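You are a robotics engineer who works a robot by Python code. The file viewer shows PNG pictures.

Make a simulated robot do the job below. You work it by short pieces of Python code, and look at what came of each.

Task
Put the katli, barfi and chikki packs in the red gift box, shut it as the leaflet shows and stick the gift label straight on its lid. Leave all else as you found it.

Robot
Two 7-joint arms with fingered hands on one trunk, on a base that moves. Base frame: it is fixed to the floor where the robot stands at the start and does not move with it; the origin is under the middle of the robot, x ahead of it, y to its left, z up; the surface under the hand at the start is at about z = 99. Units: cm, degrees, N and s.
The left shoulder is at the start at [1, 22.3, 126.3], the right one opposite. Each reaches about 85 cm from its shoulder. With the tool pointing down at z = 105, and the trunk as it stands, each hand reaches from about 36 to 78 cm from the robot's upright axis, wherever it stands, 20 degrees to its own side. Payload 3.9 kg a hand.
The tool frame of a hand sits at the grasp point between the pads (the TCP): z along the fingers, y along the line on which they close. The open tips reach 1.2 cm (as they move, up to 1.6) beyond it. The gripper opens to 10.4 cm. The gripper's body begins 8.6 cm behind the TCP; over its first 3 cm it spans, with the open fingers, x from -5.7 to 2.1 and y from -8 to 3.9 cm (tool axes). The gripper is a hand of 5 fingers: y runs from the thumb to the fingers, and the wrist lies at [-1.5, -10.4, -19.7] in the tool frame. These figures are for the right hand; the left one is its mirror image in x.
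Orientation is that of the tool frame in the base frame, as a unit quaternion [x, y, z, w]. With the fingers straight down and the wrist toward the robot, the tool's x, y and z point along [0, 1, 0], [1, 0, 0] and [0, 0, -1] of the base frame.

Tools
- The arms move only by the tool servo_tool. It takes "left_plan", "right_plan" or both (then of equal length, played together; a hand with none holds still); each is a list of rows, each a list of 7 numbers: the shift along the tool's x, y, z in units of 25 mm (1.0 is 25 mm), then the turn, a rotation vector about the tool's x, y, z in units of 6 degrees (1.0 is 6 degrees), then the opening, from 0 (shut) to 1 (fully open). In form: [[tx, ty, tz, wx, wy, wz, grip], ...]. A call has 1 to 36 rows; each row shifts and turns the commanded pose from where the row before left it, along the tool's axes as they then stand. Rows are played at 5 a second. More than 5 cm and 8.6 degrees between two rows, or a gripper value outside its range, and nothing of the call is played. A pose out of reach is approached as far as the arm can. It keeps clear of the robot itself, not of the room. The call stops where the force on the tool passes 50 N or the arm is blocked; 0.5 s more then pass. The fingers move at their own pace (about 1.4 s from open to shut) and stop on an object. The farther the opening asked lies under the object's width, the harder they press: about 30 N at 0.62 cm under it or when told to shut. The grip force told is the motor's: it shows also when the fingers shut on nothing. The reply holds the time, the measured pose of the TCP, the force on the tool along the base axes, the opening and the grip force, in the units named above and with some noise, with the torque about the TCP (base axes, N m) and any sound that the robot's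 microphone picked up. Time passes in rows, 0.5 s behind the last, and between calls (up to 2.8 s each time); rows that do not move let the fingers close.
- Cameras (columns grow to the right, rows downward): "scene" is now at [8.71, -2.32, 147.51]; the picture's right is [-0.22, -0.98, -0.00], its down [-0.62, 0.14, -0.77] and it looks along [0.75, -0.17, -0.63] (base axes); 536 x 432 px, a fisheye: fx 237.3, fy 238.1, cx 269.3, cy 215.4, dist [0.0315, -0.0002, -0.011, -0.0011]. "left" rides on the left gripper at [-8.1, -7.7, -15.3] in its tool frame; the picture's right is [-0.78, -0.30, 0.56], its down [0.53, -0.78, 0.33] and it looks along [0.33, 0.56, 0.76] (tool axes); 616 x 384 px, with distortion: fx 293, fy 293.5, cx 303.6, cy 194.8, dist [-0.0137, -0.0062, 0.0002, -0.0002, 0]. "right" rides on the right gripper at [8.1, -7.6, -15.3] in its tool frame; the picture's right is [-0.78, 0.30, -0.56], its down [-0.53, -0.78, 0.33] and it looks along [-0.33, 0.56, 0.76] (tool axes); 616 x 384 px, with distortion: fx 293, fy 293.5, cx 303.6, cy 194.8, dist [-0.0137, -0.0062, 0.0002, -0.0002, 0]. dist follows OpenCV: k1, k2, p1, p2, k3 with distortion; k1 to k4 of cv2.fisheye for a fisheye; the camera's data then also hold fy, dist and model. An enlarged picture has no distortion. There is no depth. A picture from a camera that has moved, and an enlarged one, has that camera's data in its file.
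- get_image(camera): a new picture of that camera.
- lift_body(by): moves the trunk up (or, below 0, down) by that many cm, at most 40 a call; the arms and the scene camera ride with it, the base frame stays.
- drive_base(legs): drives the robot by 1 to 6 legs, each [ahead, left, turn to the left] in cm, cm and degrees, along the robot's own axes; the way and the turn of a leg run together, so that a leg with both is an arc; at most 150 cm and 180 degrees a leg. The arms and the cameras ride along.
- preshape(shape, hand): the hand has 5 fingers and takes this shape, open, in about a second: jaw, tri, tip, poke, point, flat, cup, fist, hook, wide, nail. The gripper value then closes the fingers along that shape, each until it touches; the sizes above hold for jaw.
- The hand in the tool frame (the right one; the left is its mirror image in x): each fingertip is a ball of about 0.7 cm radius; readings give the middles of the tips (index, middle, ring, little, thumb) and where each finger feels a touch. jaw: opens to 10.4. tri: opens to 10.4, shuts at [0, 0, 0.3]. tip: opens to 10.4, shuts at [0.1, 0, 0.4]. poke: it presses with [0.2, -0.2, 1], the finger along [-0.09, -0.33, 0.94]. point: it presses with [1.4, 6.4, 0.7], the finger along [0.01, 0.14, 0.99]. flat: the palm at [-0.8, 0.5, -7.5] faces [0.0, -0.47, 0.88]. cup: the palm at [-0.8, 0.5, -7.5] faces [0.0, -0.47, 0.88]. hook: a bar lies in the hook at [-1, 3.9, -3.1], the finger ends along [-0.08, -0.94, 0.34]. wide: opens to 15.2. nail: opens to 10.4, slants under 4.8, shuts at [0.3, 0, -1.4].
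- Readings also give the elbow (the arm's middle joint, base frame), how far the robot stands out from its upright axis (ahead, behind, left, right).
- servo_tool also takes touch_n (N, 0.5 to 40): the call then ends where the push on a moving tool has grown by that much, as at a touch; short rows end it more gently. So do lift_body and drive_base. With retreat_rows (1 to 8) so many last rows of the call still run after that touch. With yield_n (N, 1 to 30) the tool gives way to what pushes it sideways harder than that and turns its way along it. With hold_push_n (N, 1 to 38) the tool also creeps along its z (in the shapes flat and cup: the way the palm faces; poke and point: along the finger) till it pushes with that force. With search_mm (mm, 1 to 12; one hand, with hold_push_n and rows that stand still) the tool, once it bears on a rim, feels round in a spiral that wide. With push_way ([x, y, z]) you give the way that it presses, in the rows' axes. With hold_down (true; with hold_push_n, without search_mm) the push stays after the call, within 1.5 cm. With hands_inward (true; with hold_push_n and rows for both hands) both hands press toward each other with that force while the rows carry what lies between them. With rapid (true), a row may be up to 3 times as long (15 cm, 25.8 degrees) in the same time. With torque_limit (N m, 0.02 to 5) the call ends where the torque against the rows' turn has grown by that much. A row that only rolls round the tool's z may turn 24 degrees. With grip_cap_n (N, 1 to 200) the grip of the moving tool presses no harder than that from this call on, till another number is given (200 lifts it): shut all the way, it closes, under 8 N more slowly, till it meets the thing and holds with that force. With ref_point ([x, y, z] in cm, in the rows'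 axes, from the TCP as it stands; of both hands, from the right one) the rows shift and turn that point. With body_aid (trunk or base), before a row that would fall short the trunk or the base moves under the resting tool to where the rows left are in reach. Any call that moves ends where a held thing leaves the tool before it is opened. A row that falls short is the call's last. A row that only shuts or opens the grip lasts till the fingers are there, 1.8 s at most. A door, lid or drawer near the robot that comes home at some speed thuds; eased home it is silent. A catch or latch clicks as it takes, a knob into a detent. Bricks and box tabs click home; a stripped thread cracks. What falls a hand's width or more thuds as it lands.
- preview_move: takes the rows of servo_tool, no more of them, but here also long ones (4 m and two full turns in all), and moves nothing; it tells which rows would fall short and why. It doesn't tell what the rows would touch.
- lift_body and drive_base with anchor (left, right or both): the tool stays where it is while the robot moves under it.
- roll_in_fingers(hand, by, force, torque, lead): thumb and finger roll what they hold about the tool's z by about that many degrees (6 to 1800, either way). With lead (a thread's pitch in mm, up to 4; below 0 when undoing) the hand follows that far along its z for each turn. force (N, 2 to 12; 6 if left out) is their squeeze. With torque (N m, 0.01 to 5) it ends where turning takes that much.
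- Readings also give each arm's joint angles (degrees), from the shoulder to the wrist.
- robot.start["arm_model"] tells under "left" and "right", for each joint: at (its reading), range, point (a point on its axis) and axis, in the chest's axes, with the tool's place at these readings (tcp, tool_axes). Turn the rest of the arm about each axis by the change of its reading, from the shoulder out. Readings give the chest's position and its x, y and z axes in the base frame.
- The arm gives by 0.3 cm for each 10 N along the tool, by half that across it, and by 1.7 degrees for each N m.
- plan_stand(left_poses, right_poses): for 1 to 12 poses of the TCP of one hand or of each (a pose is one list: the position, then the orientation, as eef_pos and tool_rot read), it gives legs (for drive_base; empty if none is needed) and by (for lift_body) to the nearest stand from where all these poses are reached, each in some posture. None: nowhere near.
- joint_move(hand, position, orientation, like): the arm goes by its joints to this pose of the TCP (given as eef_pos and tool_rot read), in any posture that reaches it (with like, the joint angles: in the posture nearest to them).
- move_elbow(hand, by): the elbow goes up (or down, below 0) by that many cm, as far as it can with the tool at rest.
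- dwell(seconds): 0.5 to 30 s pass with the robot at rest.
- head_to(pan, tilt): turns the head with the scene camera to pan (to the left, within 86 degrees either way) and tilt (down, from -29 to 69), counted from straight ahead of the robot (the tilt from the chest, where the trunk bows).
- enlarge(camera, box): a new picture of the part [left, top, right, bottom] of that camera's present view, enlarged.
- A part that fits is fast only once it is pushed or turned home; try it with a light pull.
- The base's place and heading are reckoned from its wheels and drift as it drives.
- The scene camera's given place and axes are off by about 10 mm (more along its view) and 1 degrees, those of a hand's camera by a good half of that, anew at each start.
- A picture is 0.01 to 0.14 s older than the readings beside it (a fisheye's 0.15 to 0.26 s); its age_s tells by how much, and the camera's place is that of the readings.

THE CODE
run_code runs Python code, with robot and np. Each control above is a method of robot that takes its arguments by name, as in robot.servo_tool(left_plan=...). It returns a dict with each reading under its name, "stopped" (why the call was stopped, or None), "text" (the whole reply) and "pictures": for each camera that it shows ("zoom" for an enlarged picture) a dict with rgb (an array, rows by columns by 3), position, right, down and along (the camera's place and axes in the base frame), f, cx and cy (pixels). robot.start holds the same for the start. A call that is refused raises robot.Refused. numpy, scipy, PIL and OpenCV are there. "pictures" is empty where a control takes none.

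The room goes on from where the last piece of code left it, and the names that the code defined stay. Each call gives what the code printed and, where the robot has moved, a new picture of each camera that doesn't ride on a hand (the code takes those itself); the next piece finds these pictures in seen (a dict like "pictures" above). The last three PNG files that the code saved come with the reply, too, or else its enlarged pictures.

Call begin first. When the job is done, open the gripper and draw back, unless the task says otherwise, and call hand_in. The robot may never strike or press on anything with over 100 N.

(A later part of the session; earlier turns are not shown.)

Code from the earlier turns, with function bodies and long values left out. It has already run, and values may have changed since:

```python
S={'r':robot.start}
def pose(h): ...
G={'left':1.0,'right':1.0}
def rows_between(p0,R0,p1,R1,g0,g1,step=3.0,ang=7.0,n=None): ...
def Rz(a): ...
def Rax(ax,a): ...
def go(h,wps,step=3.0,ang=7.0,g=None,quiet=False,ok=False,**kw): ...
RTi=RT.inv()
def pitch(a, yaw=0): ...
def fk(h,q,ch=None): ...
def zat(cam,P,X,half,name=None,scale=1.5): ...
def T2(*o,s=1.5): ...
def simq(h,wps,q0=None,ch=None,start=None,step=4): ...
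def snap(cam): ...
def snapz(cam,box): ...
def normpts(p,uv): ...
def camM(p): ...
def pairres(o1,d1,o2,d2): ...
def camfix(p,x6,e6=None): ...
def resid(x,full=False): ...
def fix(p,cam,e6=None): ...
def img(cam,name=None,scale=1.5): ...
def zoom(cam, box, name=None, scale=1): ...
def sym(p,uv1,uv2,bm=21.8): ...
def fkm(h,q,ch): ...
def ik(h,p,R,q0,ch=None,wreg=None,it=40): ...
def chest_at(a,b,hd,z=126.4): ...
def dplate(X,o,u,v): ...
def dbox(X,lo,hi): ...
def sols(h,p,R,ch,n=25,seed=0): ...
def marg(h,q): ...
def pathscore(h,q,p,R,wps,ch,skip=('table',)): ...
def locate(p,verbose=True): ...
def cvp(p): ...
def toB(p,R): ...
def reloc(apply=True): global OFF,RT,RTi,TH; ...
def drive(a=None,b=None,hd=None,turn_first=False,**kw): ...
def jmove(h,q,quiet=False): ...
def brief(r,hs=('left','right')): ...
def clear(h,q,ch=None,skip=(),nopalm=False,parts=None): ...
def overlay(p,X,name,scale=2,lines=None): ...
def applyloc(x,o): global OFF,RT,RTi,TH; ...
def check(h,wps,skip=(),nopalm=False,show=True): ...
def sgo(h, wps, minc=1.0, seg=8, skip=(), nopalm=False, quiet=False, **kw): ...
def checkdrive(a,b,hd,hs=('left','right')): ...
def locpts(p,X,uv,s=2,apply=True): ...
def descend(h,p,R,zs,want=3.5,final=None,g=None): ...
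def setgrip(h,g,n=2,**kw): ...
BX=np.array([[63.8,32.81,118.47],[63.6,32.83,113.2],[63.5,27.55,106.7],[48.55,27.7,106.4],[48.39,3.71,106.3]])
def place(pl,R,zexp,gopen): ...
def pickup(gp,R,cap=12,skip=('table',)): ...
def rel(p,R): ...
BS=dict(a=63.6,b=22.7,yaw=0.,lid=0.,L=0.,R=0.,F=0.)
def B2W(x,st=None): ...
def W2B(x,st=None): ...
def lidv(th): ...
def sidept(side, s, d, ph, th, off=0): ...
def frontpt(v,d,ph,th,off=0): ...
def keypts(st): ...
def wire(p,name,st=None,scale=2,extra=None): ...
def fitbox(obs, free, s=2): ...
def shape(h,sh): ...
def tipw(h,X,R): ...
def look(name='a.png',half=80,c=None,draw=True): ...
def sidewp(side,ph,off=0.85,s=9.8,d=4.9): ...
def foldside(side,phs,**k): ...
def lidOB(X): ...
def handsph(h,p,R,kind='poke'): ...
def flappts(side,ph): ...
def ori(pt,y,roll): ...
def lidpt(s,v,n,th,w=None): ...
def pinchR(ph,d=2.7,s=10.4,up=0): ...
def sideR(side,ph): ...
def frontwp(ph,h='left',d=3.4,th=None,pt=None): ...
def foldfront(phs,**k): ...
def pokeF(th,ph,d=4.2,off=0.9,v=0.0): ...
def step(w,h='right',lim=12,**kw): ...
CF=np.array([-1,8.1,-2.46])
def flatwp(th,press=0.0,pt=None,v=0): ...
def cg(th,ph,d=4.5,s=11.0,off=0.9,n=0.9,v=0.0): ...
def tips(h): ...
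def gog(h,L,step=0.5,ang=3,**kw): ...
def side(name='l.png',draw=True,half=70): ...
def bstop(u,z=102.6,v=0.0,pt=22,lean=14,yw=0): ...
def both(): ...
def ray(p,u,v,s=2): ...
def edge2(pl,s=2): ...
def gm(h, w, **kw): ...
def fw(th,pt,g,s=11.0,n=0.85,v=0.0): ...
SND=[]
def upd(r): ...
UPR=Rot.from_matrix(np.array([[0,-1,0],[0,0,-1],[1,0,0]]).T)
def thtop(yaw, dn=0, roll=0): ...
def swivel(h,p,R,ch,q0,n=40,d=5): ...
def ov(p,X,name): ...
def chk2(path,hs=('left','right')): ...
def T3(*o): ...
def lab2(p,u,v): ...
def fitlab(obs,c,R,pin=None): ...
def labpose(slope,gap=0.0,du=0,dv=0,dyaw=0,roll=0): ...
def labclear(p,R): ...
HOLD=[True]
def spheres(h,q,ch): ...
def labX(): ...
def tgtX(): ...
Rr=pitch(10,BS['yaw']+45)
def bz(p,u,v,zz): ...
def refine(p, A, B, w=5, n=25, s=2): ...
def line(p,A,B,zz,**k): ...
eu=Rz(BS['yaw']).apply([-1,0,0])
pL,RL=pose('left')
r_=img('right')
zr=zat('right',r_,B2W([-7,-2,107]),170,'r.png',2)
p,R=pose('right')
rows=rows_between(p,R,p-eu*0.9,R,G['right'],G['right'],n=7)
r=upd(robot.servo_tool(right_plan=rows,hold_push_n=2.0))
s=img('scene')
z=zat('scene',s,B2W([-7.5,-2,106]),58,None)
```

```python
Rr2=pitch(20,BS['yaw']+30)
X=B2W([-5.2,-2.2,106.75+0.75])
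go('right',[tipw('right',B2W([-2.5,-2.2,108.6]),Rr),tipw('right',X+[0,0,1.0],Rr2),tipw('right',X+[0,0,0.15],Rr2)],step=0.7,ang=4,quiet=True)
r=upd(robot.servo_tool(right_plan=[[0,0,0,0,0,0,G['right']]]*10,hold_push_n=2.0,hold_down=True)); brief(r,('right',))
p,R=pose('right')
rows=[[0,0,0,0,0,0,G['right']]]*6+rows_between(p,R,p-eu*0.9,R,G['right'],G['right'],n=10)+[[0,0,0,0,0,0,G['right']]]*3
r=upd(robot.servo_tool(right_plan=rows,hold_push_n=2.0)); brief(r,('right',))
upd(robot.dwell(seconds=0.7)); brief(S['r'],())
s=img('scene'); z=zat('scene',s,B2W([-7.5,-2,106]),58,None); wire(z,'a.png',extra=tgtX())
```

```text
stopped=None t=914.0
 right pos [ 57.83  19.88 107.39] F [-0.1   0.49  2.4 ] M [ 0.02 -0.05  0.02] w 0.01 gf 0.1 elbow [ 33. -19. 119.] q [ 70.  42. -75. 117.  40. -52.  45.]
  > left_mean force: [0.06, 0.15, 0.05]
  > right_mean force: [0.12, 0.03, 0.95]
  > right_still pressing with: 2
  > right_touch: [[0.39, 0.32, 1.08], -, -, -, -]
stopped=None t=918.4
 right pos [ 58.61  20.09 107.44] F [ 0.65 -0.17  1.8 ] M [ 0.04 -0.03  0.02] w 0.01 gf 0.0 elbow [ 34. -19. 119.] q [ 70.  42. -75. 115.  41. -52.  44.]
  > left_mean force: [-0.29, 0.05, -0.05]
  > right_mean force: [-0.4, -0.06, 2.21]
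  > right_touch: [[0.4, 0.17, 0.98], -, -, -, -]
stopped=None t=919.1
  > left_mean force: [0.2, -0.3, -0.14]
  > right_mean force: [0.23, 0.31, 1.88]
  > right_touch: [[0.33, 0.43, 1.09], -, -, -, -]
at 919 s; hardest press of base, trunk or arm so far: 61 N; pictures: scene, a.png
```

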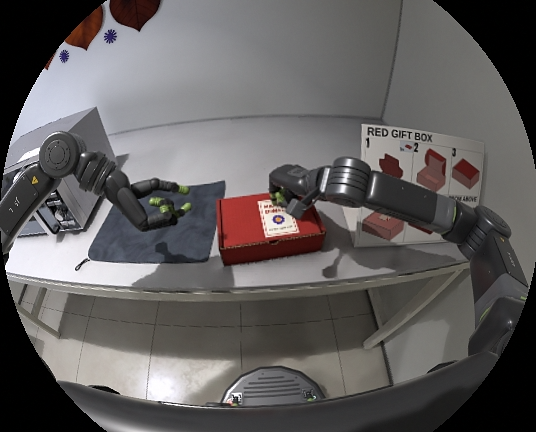

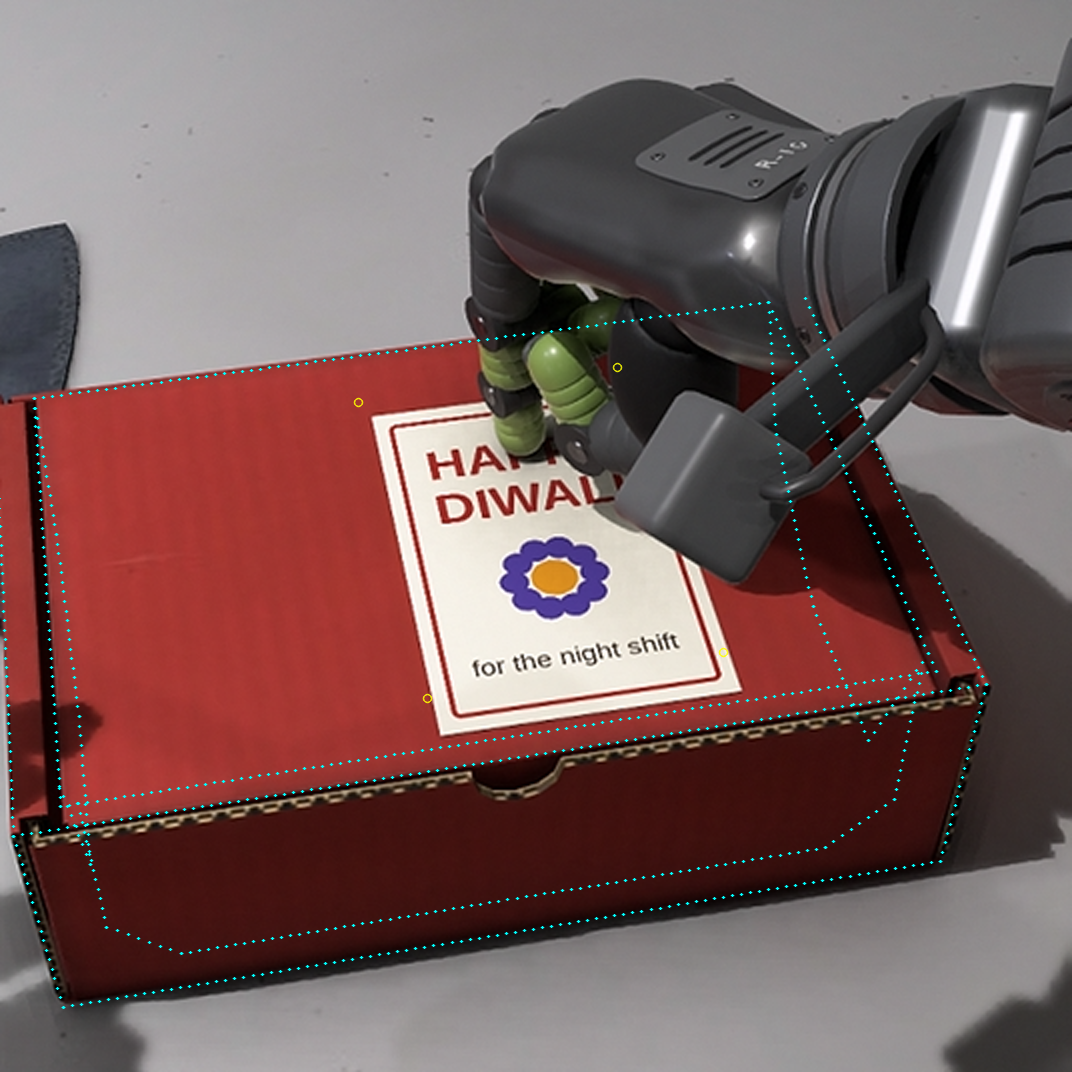

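```python
p,R=pose('right')
go('right',[(p+[0,0,3],R)],step=1.0,quiet=True)
print(CF)
def flatat(u,v,zz,pt=15,yw=0):
    R=pitch(pt,BS['yaw']+yw); return (B2W([u,v,zz])-R.apply([-1.13,10.3,-1.48]),R)
w0=flatat(-6.5,-2.2,120,pt=15,yw=10); print(w0[0])
sgo('right',[(p+[-3,0,8],R),w0],skip=('lid','boxwalls'))
shape('right','flat'); print(S['r']['right_fingertips'],G)
sgo('right',[flatat(-6.5,-2.2,108.6,yw=10)],skip=('lid','boxwalls'),step=1.5,touch_n=4)
upd(robot.dwell(seconds=0.5)); print(W2B(tips('right')).round(2))
l=img('left'); wire(l,'l.png',extra=tips('right'))
```

```text
[-1.    8.1  -2.46]
[ 47.38  18.65 115.9 ]
check right clear (11.0, 'leaflet', 'hand') margin 6 err 0.0 q end [ 83.  36. -71. 138.  46. -95.  76.] elbow [ 37. -16. 125.]
stopped=None t=923.3
 right pos [ 47.37  18.46 115.86] F [-0.44  0.62  0.5 ] M [0.01 0.02 0.  ] w 0.01 gf 0.1 elbow [ 37. -16. 125.] q [ 85.  36. -71. 138.  48. -95.  76.]
[[0.96, 9.04, -1.68], [-1.11, 9.94, -1.3], [-3.2, 9.32, -1.83], [-5.52, 6.92, -2.9], [4.3, 5.5, -4.75]] {'left': 0.13, 'right': 1.0}
check right clear (8.4, 'table', 'finger') margin 5 err 0.0 q end [ 70.  39. -84. 138.  24. -86.  79.] elbow [ 35. -17. 118.]
stopped=None t=929.5
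 right pos [ 47.26  18.75 104.62] F [ 0.66  0.24 -0.1 ] M [-0.01  0.02 -0.04] w 0.01 gf 0.1 elbow [ 35. -17. 118.] q [ 69.  38. -84. 138.  22. -87.  79.]
[[ -8.07   0.   109.08]
 [ -6.45  -2.04 109.31]
 [ -7.02  -4.28 109.5 ]
 [ -8.97  -7.11 110.24]
 [-12.8    1.95 110.65]]
at 930 s; hardest press of base, trunk or arm so far: 61 N; pictures: scene, l.png
```

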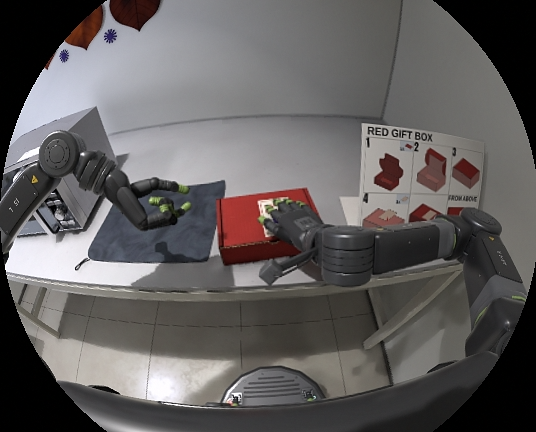

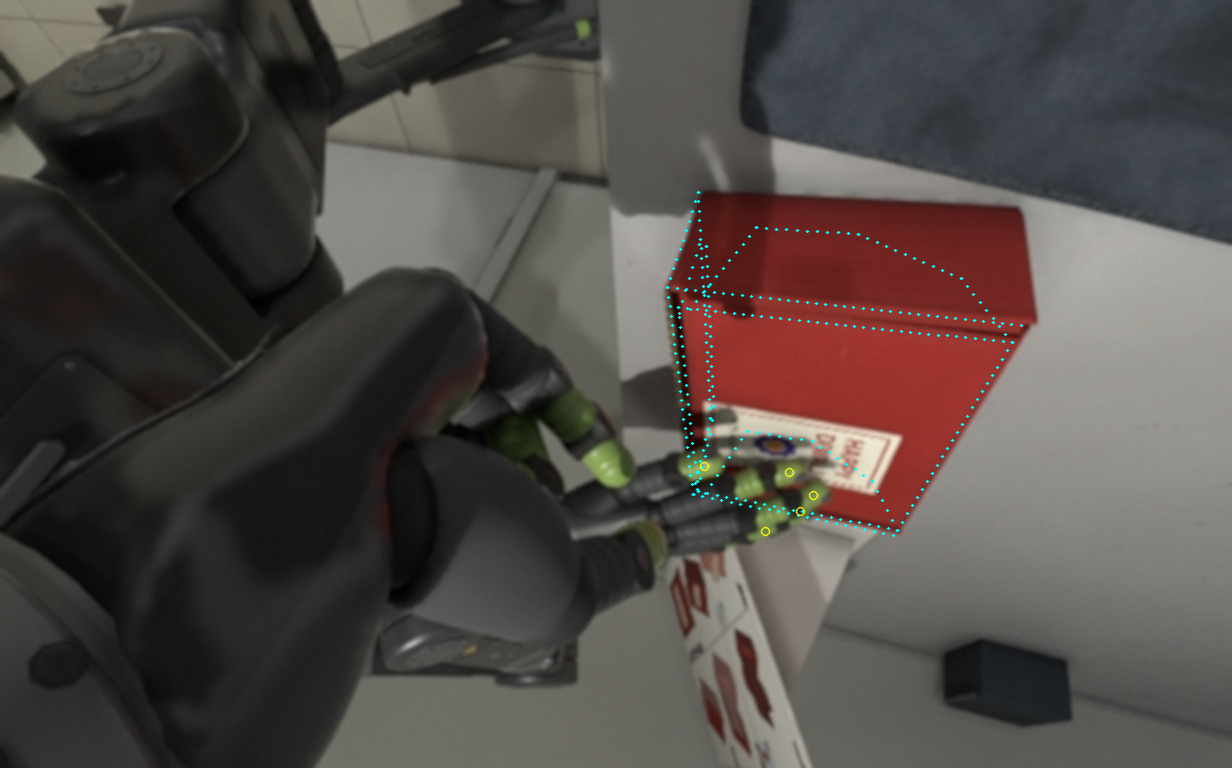

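```python
p,R=pose('right')
go('right',[(p+[0,0,-1.1],R)],step=0.4,quiet=True)
for i in range(7):
    p,R=pose('right')
    r=upd(robot.servo_tool(right_plan=[[*(R.inv().apply([0,0,-0.15])/2.5).tolist(),0,0,0,G['right']]]+[[0,0,0,0,0,0,G['right']]]*4))
    F=RTi.apply(r['right_mean force']); print(F.round(2),r.get('right_touch'),W2B(tips('right'))[:3,2].round(2))
    if F[2]>0.9: break
p,R=pose('right')
rows=rows_between(p,R,p-eu*0.9+[0,0,0.02],R,G['right'],G['right'],n=8)+[[0,0,0,0,0,0,G['right']]]*3
r=upd(robot.servo_tool(right_plan=rows)); brief(r,('right',))
upd(robot.dwell(seconds=0.5))
l=img('left'); wire(l,'l.png',extra=tgtX())
p,R=pose('right'); go('right',[(p+[0,0,2],R),(p+[0,-6,12],R)],step=1.0,quiet=True)
upd(robot.dwell(seconds=0.7))
s=img('scene'); z=zat('scene',s,B2W([-7.5,-2,106]),58,None); wire(z,'a.png',extra=tgtX())
```

```text
[-0.13  0.41  0.11] None [107.85 108.08 108.27]
[-0.01  0.13  0.01] None [107.68 107.91 108.1 ]
[-0.    0.16  0.1 ] None [107.49 107.72 107.91]
[-0.06  0.02  0.07] None [107.25 107.48 107.67]
[-0.14 -0.24  0.19] None [107.31 107.54 107.73]
[ 0.02 -0.13 -0.08] None [107.09 107.26 107.45]
[-0.17  0.09  0.88] [[1.19, 9.29, -1.66], None, None, None, None] [107.12 107.4  107.43]
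stopped=None t=941.5
 right pos [ 48.21  18.91 102.58] F [0.86 0.28 0.5 ] M [ 0.03 -0.04  0.  ] w 9.62 gf 0.1 elbow [ 34. -17. 117.] q [ 68.  38. -86. 135.  20. -84.  79.]
  > left_mean force: [0.03, -0.09, -0.12]
  > right_mean force: [0.05, 0.14, 0.15]
at 946 s; hardest press of base, trunk or arm so far: 61 N; pictures: scene, l.png, a.png
```

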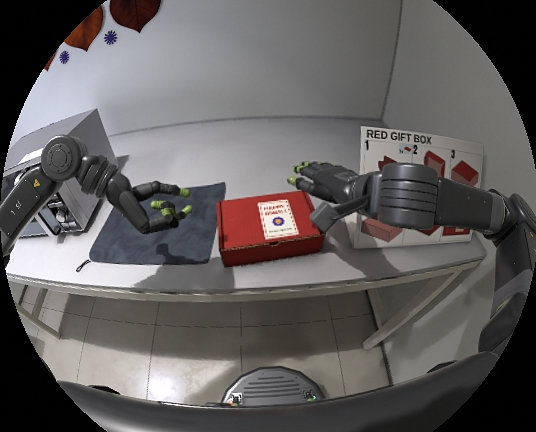

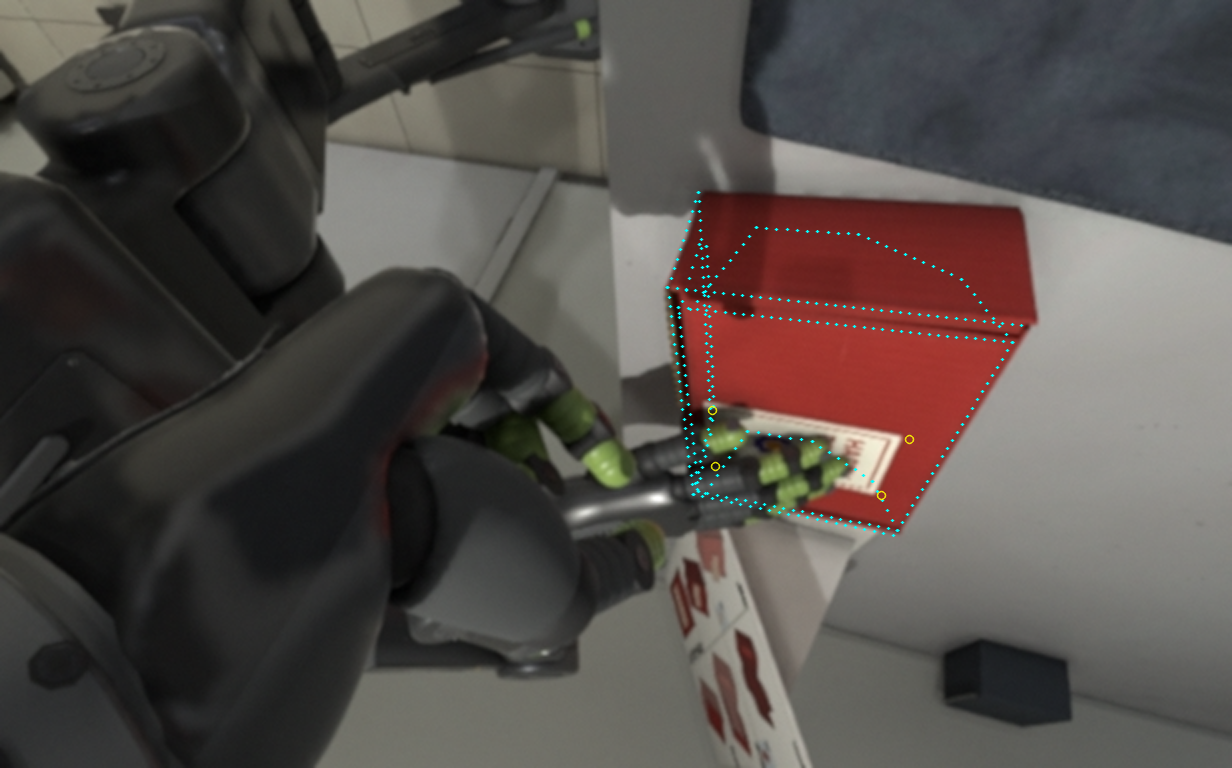

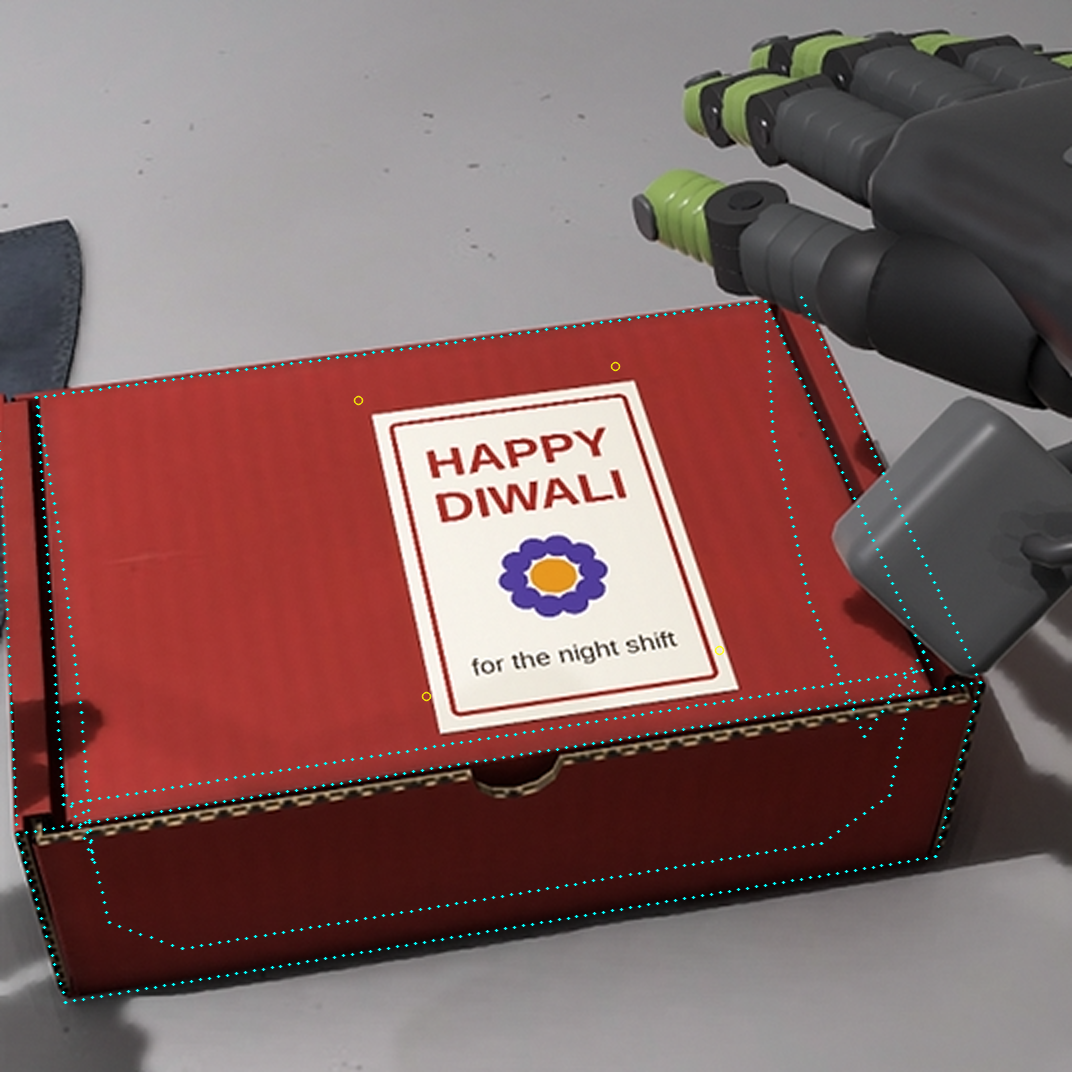

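```python
def flatat(u,v,zz,pt=15,yw=0):
    R=pitch(pt,BS['yaw']+yw); return (B2W([u,v,zz])-R.apply([-1.11,9.94,-1.3]),R)
Z=[0,0,0,0,0,0,1.0]
sgo('right',[flatat(-5.5,-3.2,112,yw=10),flatat(-5.5,-3.2,107.8,yw=10)],skip=('lid','boxwalls'),step=1.0,quiet=True)
r=upd(robot.servo_tool(right_plan=[Z]*12,hold_push_n=1.6,hold_down=True)); brief(r,('right',))
p,R=pose('right')
rows=[Z]*8+rows_between(p,R,p-eu*0.9,R,1.0,1.0,n=10)+[Z]*2
r=upd(robot.servo_tool(right_plan=rows,hold_push_n=1.6)); brief(r,('right',))
upd(robot.dwell(seconds=0.5)); brief(S['r'],())
l=img('left'); zl=zat('left',l,B2W([-7.5,0,106]),120,None); wire(zl,'l.png',extra=tgtX())
s=img('scene'); z=zat('scene',s,B2W([-7.5,-2,106]),58,None); wire(z,'a.png',extra=tgtX())
```

```text
stopped=None t=953.0
 right pos [ 48.55  17.52 103.18] F [0.02 0.41 0.1 ] M [-0.01  0.02 -0.02] w 9.62 gf 0.1 elbow [ 33. -18. 118.] q [ 68.  42. -86. 136.  20. -81.  78.]
  > left_mean force: [-0.18, 0.05, -0.14]
  > right_mean force: [0.1, -0.1, -0.05]
  > right_still pressing with: 1.6
stopped=None t=957.3
 right pos [ 49.13  17.6  102.31] F [-0.42  0.53  1.7 ] M [ 0.03 -0.13  0.  ] w 9.62 gf 0.0 elbow [ 33. -19. 117.] q [ 67.  42. -86. 134.  19. -80.  77.]
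  > left_mean force: [-0.19, 0.01, 0.64]
  > right_mean force: [-0.77, 0.27, 1.32]
  > right_touch: [-, [-1.12, 10.57, -1.47], -, -, -]
stopped=None t=957.8
  > left_mean force: [0.04, -0.03, 0.33]
  > right_mean force: [0.11, 0.17, 2.22]
  > right_touch: [-, [-1.13, 10.5, -1.44], -, -, -]
at 958 s; hardest press of base, trunk or arm so far: 61 N; pictures: scene, l.png, a.png
```

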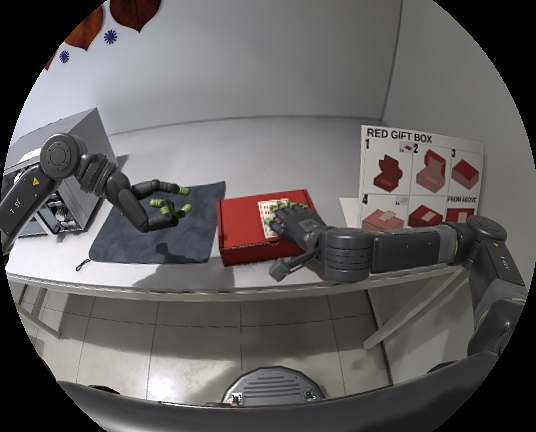

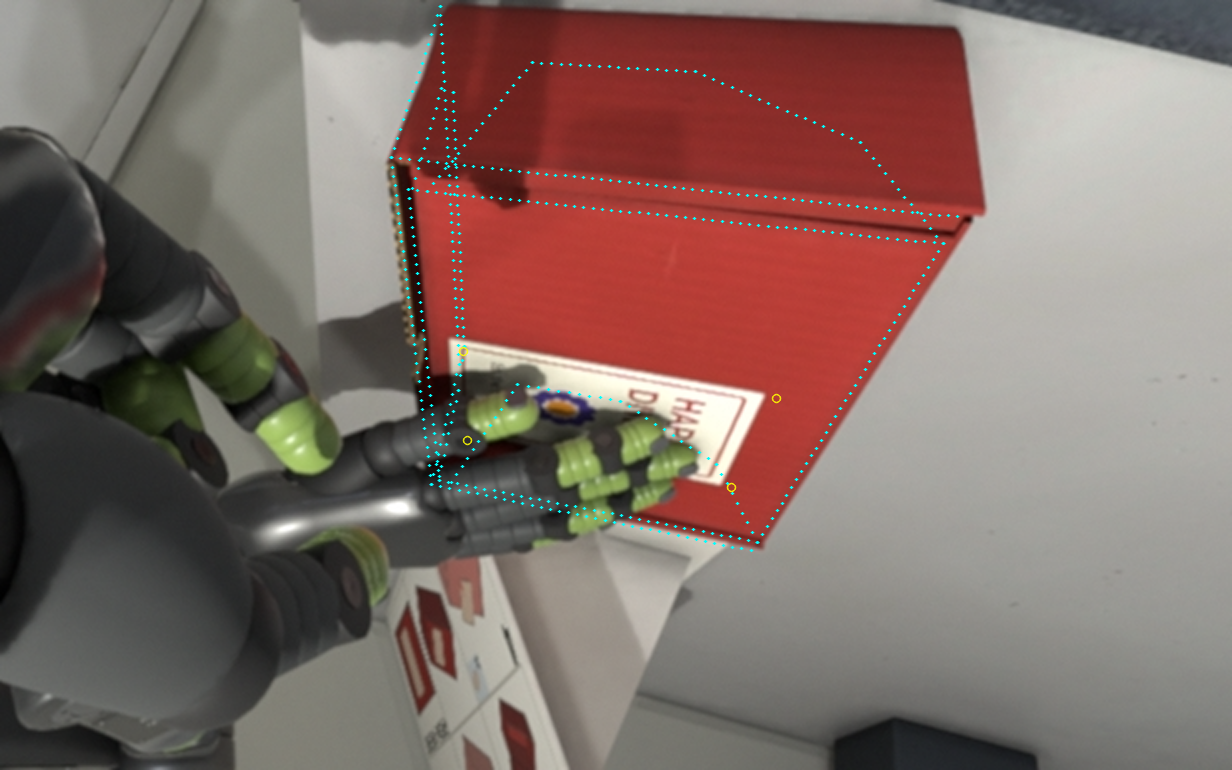

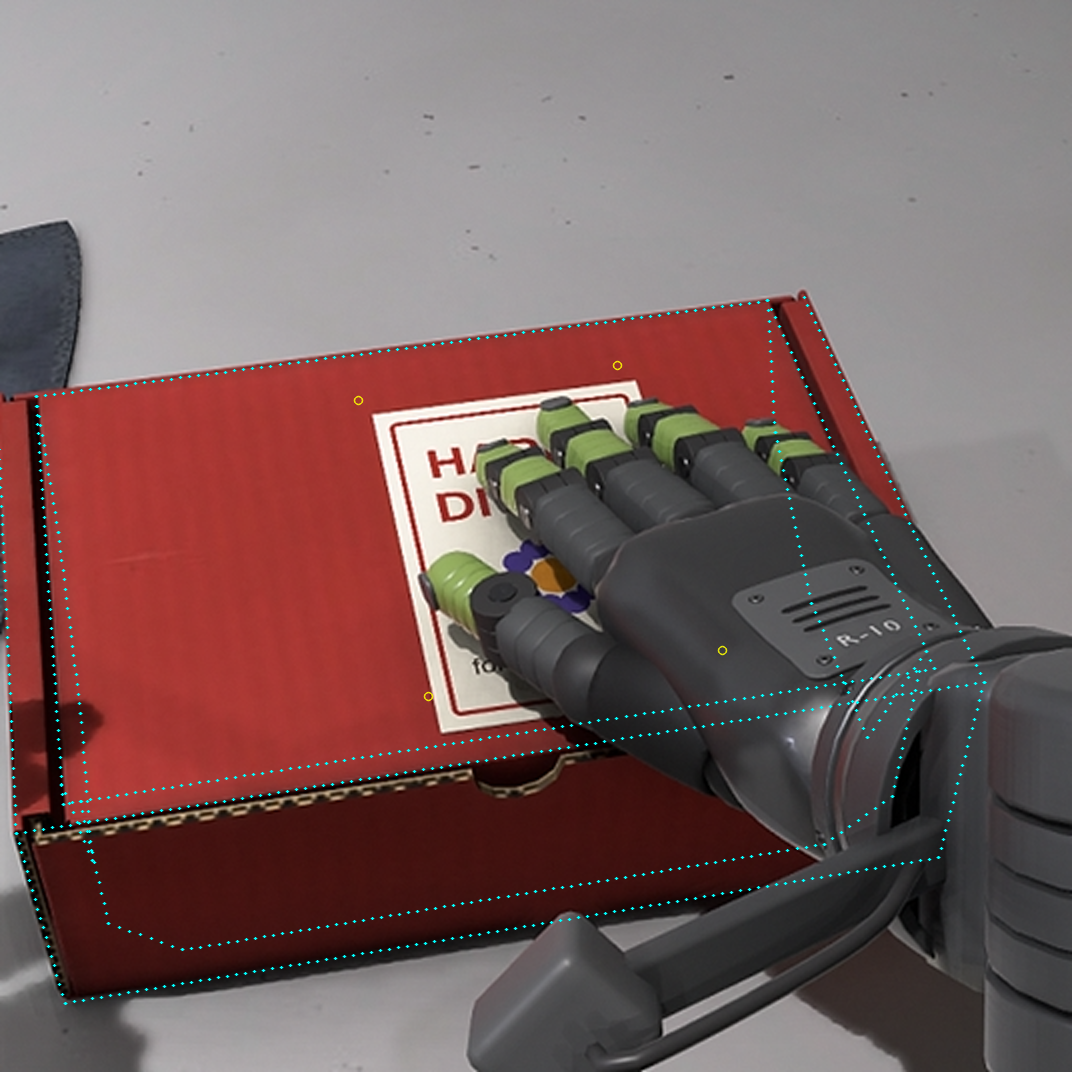

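```python
r=upd(robot.servo_tool(right_plan=[Z]*10,hold_push_n=7)); print(RTi.apply(r['right_mean force']).round(1),r.get('right_touch'),W2B(tips('right'))[:3].round(1).tolist())
p,R=pose('right'); go('right',[(p+[0,0,2],R),(p+[3,0,12],R)],step=1.5,quiet=True)
shape('right','poke')
Rr2=pitch(17,BS['yaw']+30)
sgo('right',[tipw('right',B2W([-8.4,-2.2,114]),Rr2),tipw('right',B2W([-8.4,-2.2,109]),Rr2)],skip=('lid','boxwalls'),step=2.0,quiet=True)
def press(u,v,N=7):
    zs=106.75+0.028*u+0.75   # lid top falls a little toward the front
    go('right',[tipw('right',B2W([u,v,zs+1.2]),Rr2),tipw('right',B2W([u,v,zs+0.1]),Rr2)],step=1.2,quiet=True)
    r=upd(robot.servo_tool(right_plan=[[0,0,0,0,0,0,G['right']]]*11,hold_push_n=N))
    t=W2B(tips('right')[0]); r=upd(robot.dwell(seconds=0.6)); print((u,v),RTi.apply(r['right_mean force']).round(1),t.round(2),r['stopped'])
    p,R=pose('right'); go('right',[(p+[0,0,1.3],R)],step=0.7,quiet=True)
for u,v in [(-8.4,-2.2),(-12.6,-2.2),(-4.2,-2.2)]: press(u,v)
upd(robot.dwell(seconds=0.5))
s=img('scene'); z=zat('scene',s,B2W([-7.5,-2,106]),58,None); wire(z,'a.png')
```

```text
[0.  0.  4.6] [[1.16, 9.53, -2.0], [-1.11, 10.55, -1.72], [-3.25, 9.67, -1.94], None, None] [[-6.2, -1.3, 107.0], [-4.7, -3.4, 107.0], [-5.3, -5.8, 106.9]]
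(-8.4, -2.2) [0.9 0.2 6.3] [ -8.75  -2.45 107.03] None
(-12.6, -2.2) [-1.2  0.8  6.3] [-12.96  -2.33 106.75] None
(-4.2, -2.2) [-0.3 -0.9  6.7] [ -4.4   -2.42 107.05] None
at 982 s; hardest press of base, trunk or arm so far: 61 N; pictures: scene, a.png
```

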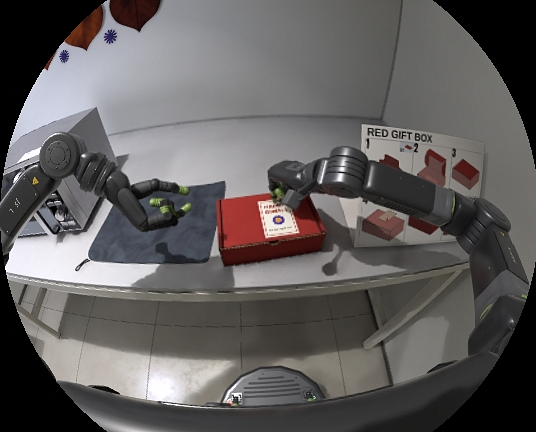

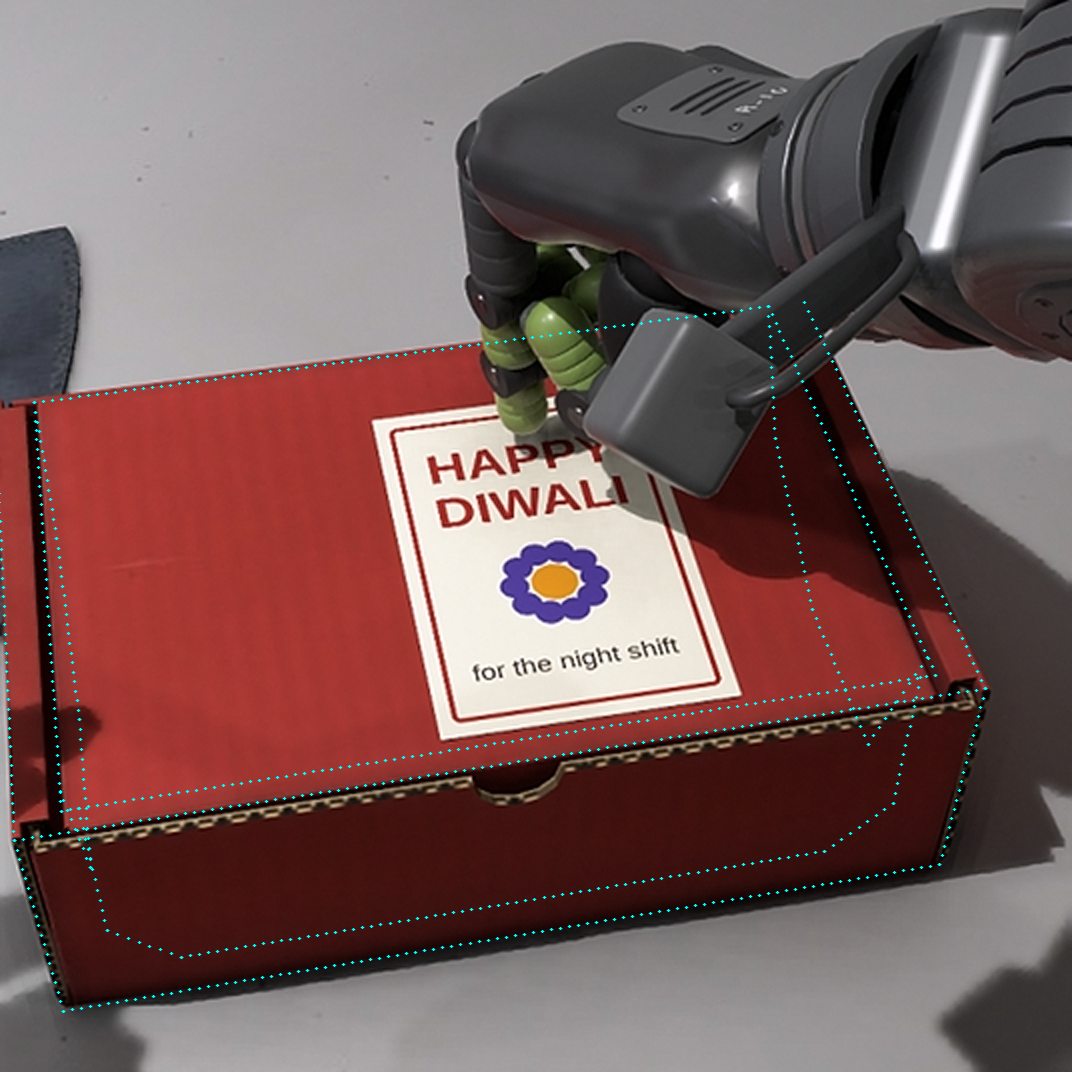

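```python
for u,v in [(-3.9,0.5),(-8.4,0.5),(-12.7,0.5),(-12.7,-4.6),(-8.4,-4.6),(-3.9,-4.6)]: press(u,v,8)
press(-8.2,-2.0,10)
p,R=pose('right')
sgo('right',[(p+[0,0,5],R),((50,6,124),pitch(10,25))],skip=('lid','boxwalls'),quiet=True)
upd(robot.dwell(seconds=1.0))
s=img('scene'); z=zat('scene',s,B2W([-7.5,0,104]),68,'a.png',2)
l=img('left'); zl=zat('left',l,B2W([-7.5,0,106]),120,'l.png',2)
brief(S['r']); print(SND, BX)
```

```text
(-3.9, 0.5) [ 0.7 -0.3  7.2] [ -4.33   0.22 107.05] None
(-8.4, 0.5) [-0.4  1.1  7.6] [ -8.83   0.09 107.  ] None
(-12.7, 0.5) [-1.1  0.6  8.5] [-13.11   0.48 106.86] None
(-12.7, -4.6) [0.7 0.4 8.7] [-12.9   -4.95 106.93] None
(-8.4, -4.6) [-1.6  0.5  8.5] [ -8.84  -4.75 107.13] None
(-3.9, -4.6) [0.8 0.4 7.9] [ -4.03  -4.88 107.13] None
(-8.2, -2.0) [0.1 1.2 9.6] [ -8.55  -2.2  107.  ] None
stopped=None t=1025.5
 left pos [ 48.05  37.5  119.47] F [-0.41 -0.49  0.4 ] M [-0.01  0.01  0.01] w 1.43 gf 0.1 elbow [ 25.  76. 127.] q [ 83.  68. -68. 120. -60.  68.   8.]
 right pos [ 50.04   6.06 123.94] F [-0.25 -0.26 -0.1 ] M [-0.    0.02  0.  ] w 0.01 gf 0.0 elbow [ 27. -26. 128.] q [ 86.  60. -54. 127.  77. -82.  40.]
  > left_mean force: [0.49, -0.01, -0.17]
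  > right_mean force: [-0.09, -0.13, -0.1]
[] [[ 63.8   32.81 118.47]
 [ 63.6   32.83 113.2 ]
 [ 63.5   27.55 106.7 ]
 [ 48.55  27.7  106.4 ]
 [ 48.39   3.71 106.3 ]]
at 1025 s; hardest press of base, trunk or arm so far: 61 N; pictures: scene, a.png, l.png
```

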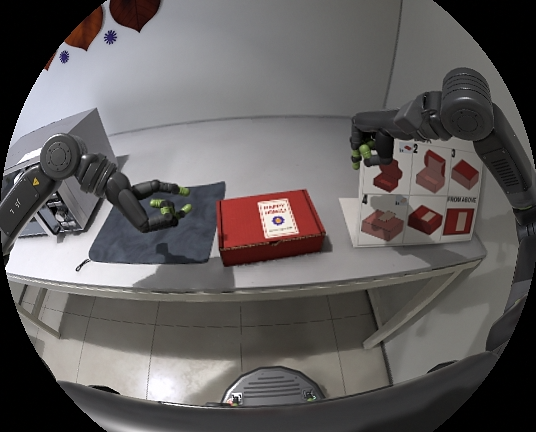

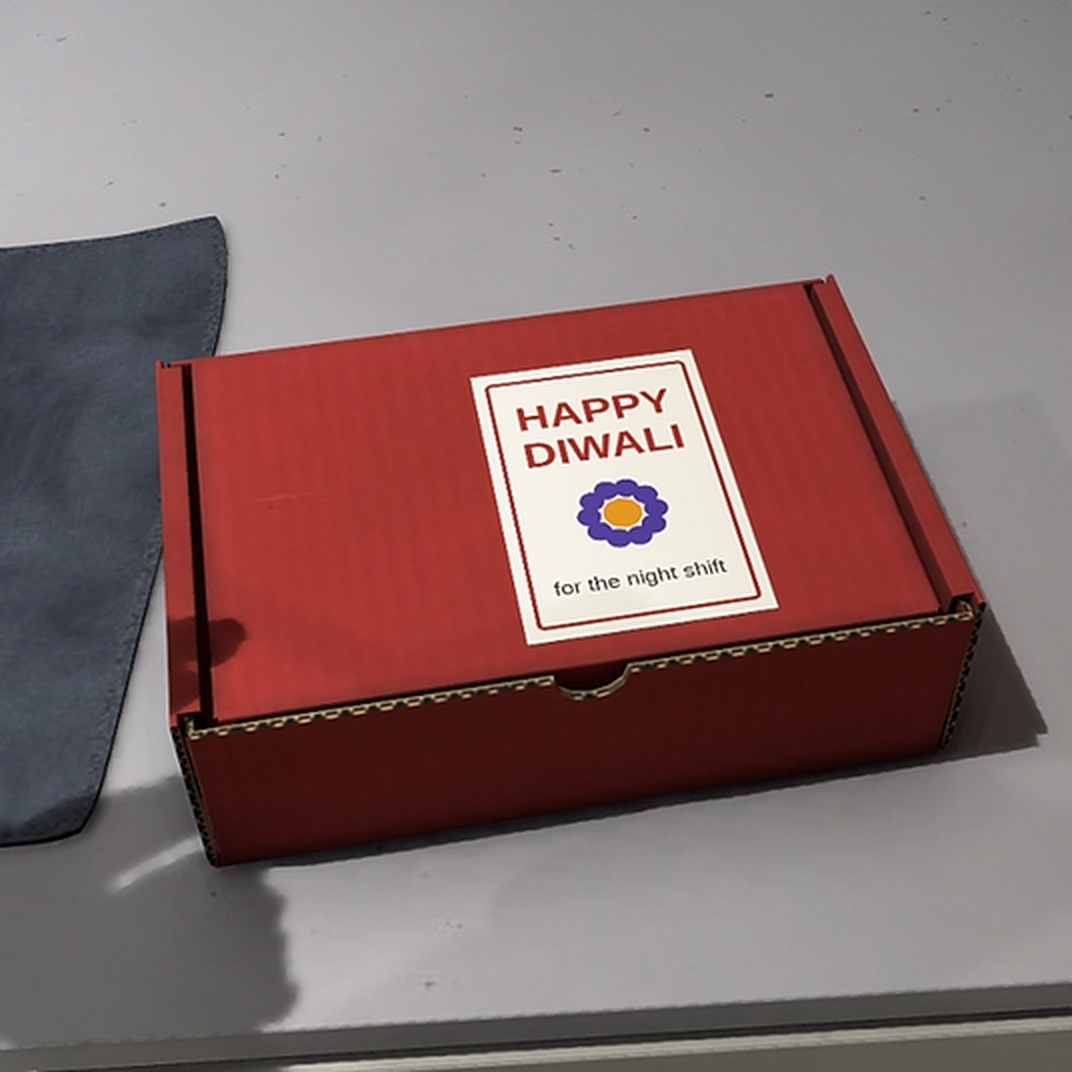

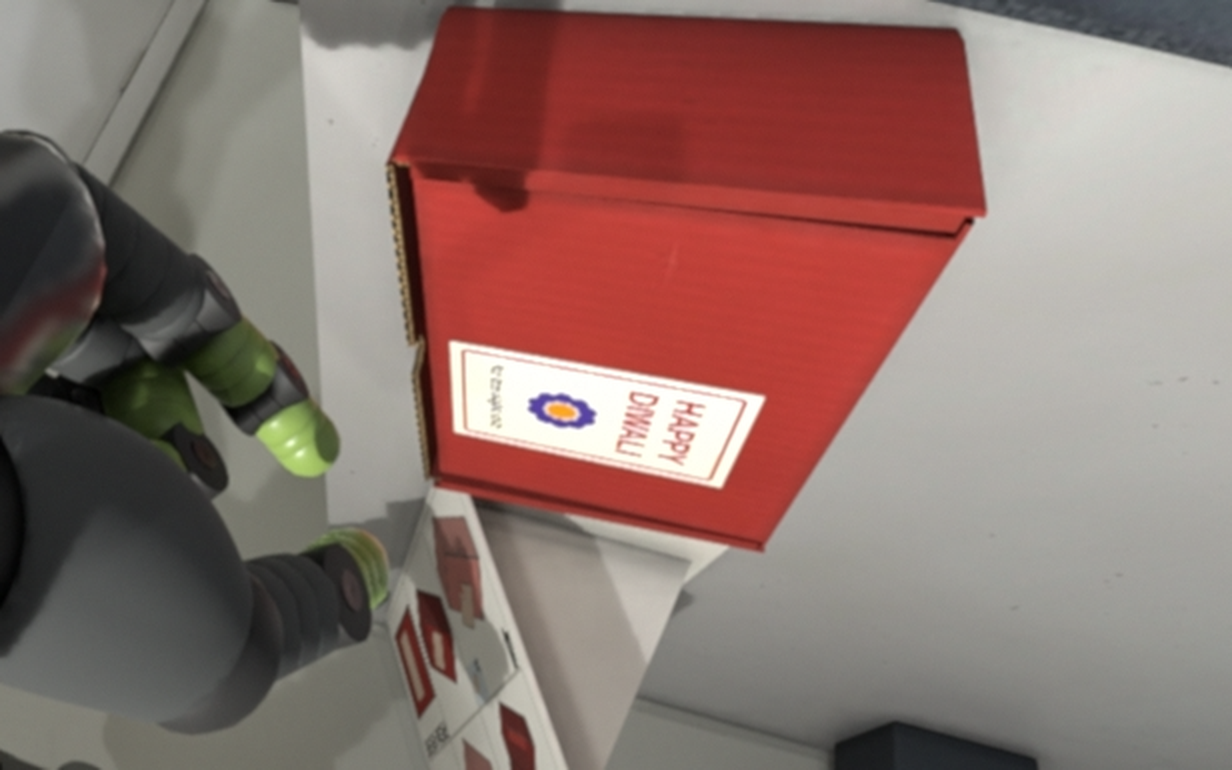

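```python
fitbox([(z,{'FLtop':(171,728),'FLbot':(213,866),'BRtop':(832,275),'FRtop':(986,602),'FRbot':(947,744),'BLtop':(157,362)})],['a','b','yaw'])
Rn=Rz(-78)*Rax([0,1,0],32)*UPR
X0=B2W([-4.7,14.5,103.8]); print(X0)
setgrip('left',0.05,2)
sgo('left',[(X0+[0,2,11],Rn),(X0,Rn)],skip=('lid',),step=2.0,nopalm=True,touch_n=4)
upd(robot.dwell(seconds=0.5))
s=img('scene'); z=zat('scene',s,B2W([-7.5,6,104]),80,'a.png',2)
```

```text
{'a': 63.2, 'b': 23.1, 'yaw': 6.3, 'lid': 90, 'L': 90, 'R': 90, 'F': 90, 'w': 0.1} err cm [0.13 0.06 0.1  0.15 0.11 0.14]
[ 56.94  36.99 103.8 ]
stopped=None t=1026.7
 left pos [ 48.05  37.5  119.47] F [ 0.12 -0.59  0.6 ] M [ 0.01 -0.02 -0.02] w 0.31 gf 0.0 elbow [ 25.  76. 127.] q [ 83.  68. -68. 120. -60.  68.   8.]
  > left_mean force: [0.22, -0.05, -0.04]
  > right_mean force: [-0.05, 0.1, 0.28]
check left clear (7.0, 'boxwalls', 'hand') margin 28 err 0.0 q end [ 76.  49. -79. 101. -89.  73. -28.] elbow [ 33.  70. 122.]
stopped=None t=1037.1
 left pos [ 57.11  36.87 103.9 ] F [ 0.53 -0.6   0.2 ] M [-0.02  0.01  0.  ] w 0.31 gf 0.1 elbow [ 33.  70. 122.] q [ 75.  50. -78. 102. -90.  74. -28.]
at 1038 s; hardest press of base, trunk or arm so far: 61 N; pictures: scene, a.png
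```

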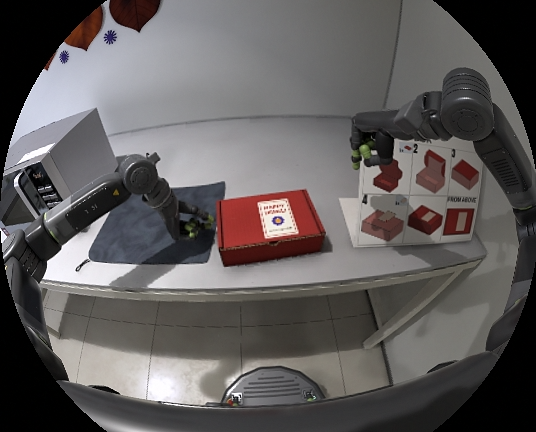

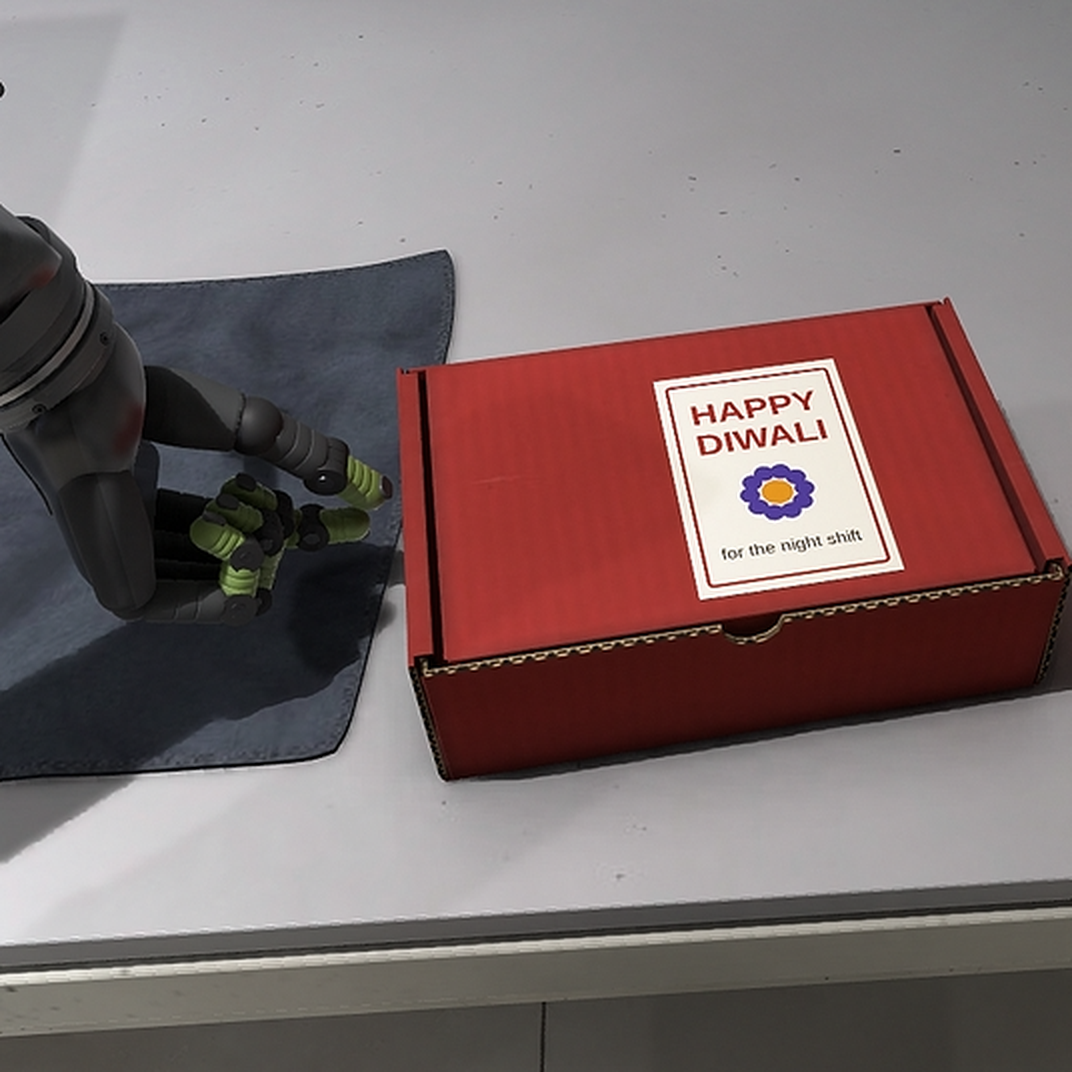

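```python
p,R=pose('left')
go('left',[(p+[-0.6,-0.6,0],R),(p+[-0.6,-4.3,0],R)],step=0.4,touch_n=6)
upd(robot.dwell(seconds=0.5))
s=img('scene'); z=zat('scene',s,B2W([-7.5,-2,104]),80,'a.png',2)
```

```text
stopped=None t=1040.8
 left pos [ 56.5   32.72 103.72] F [0.31 0.98 1.1 ] M [-0.02 -0.    0.  ] w 0.46 gf 0.1 elbow [ 35.  68. 122.] q [ 77.  45. -80. 103. -91.  73. -21.]
  > left_touch: [-, -, -, -, [-0.31, -1.37, 1.22]]
at 1041 s; hardest press of base, trunk or arm so far: 61 N; pictures: scene, a.png
```

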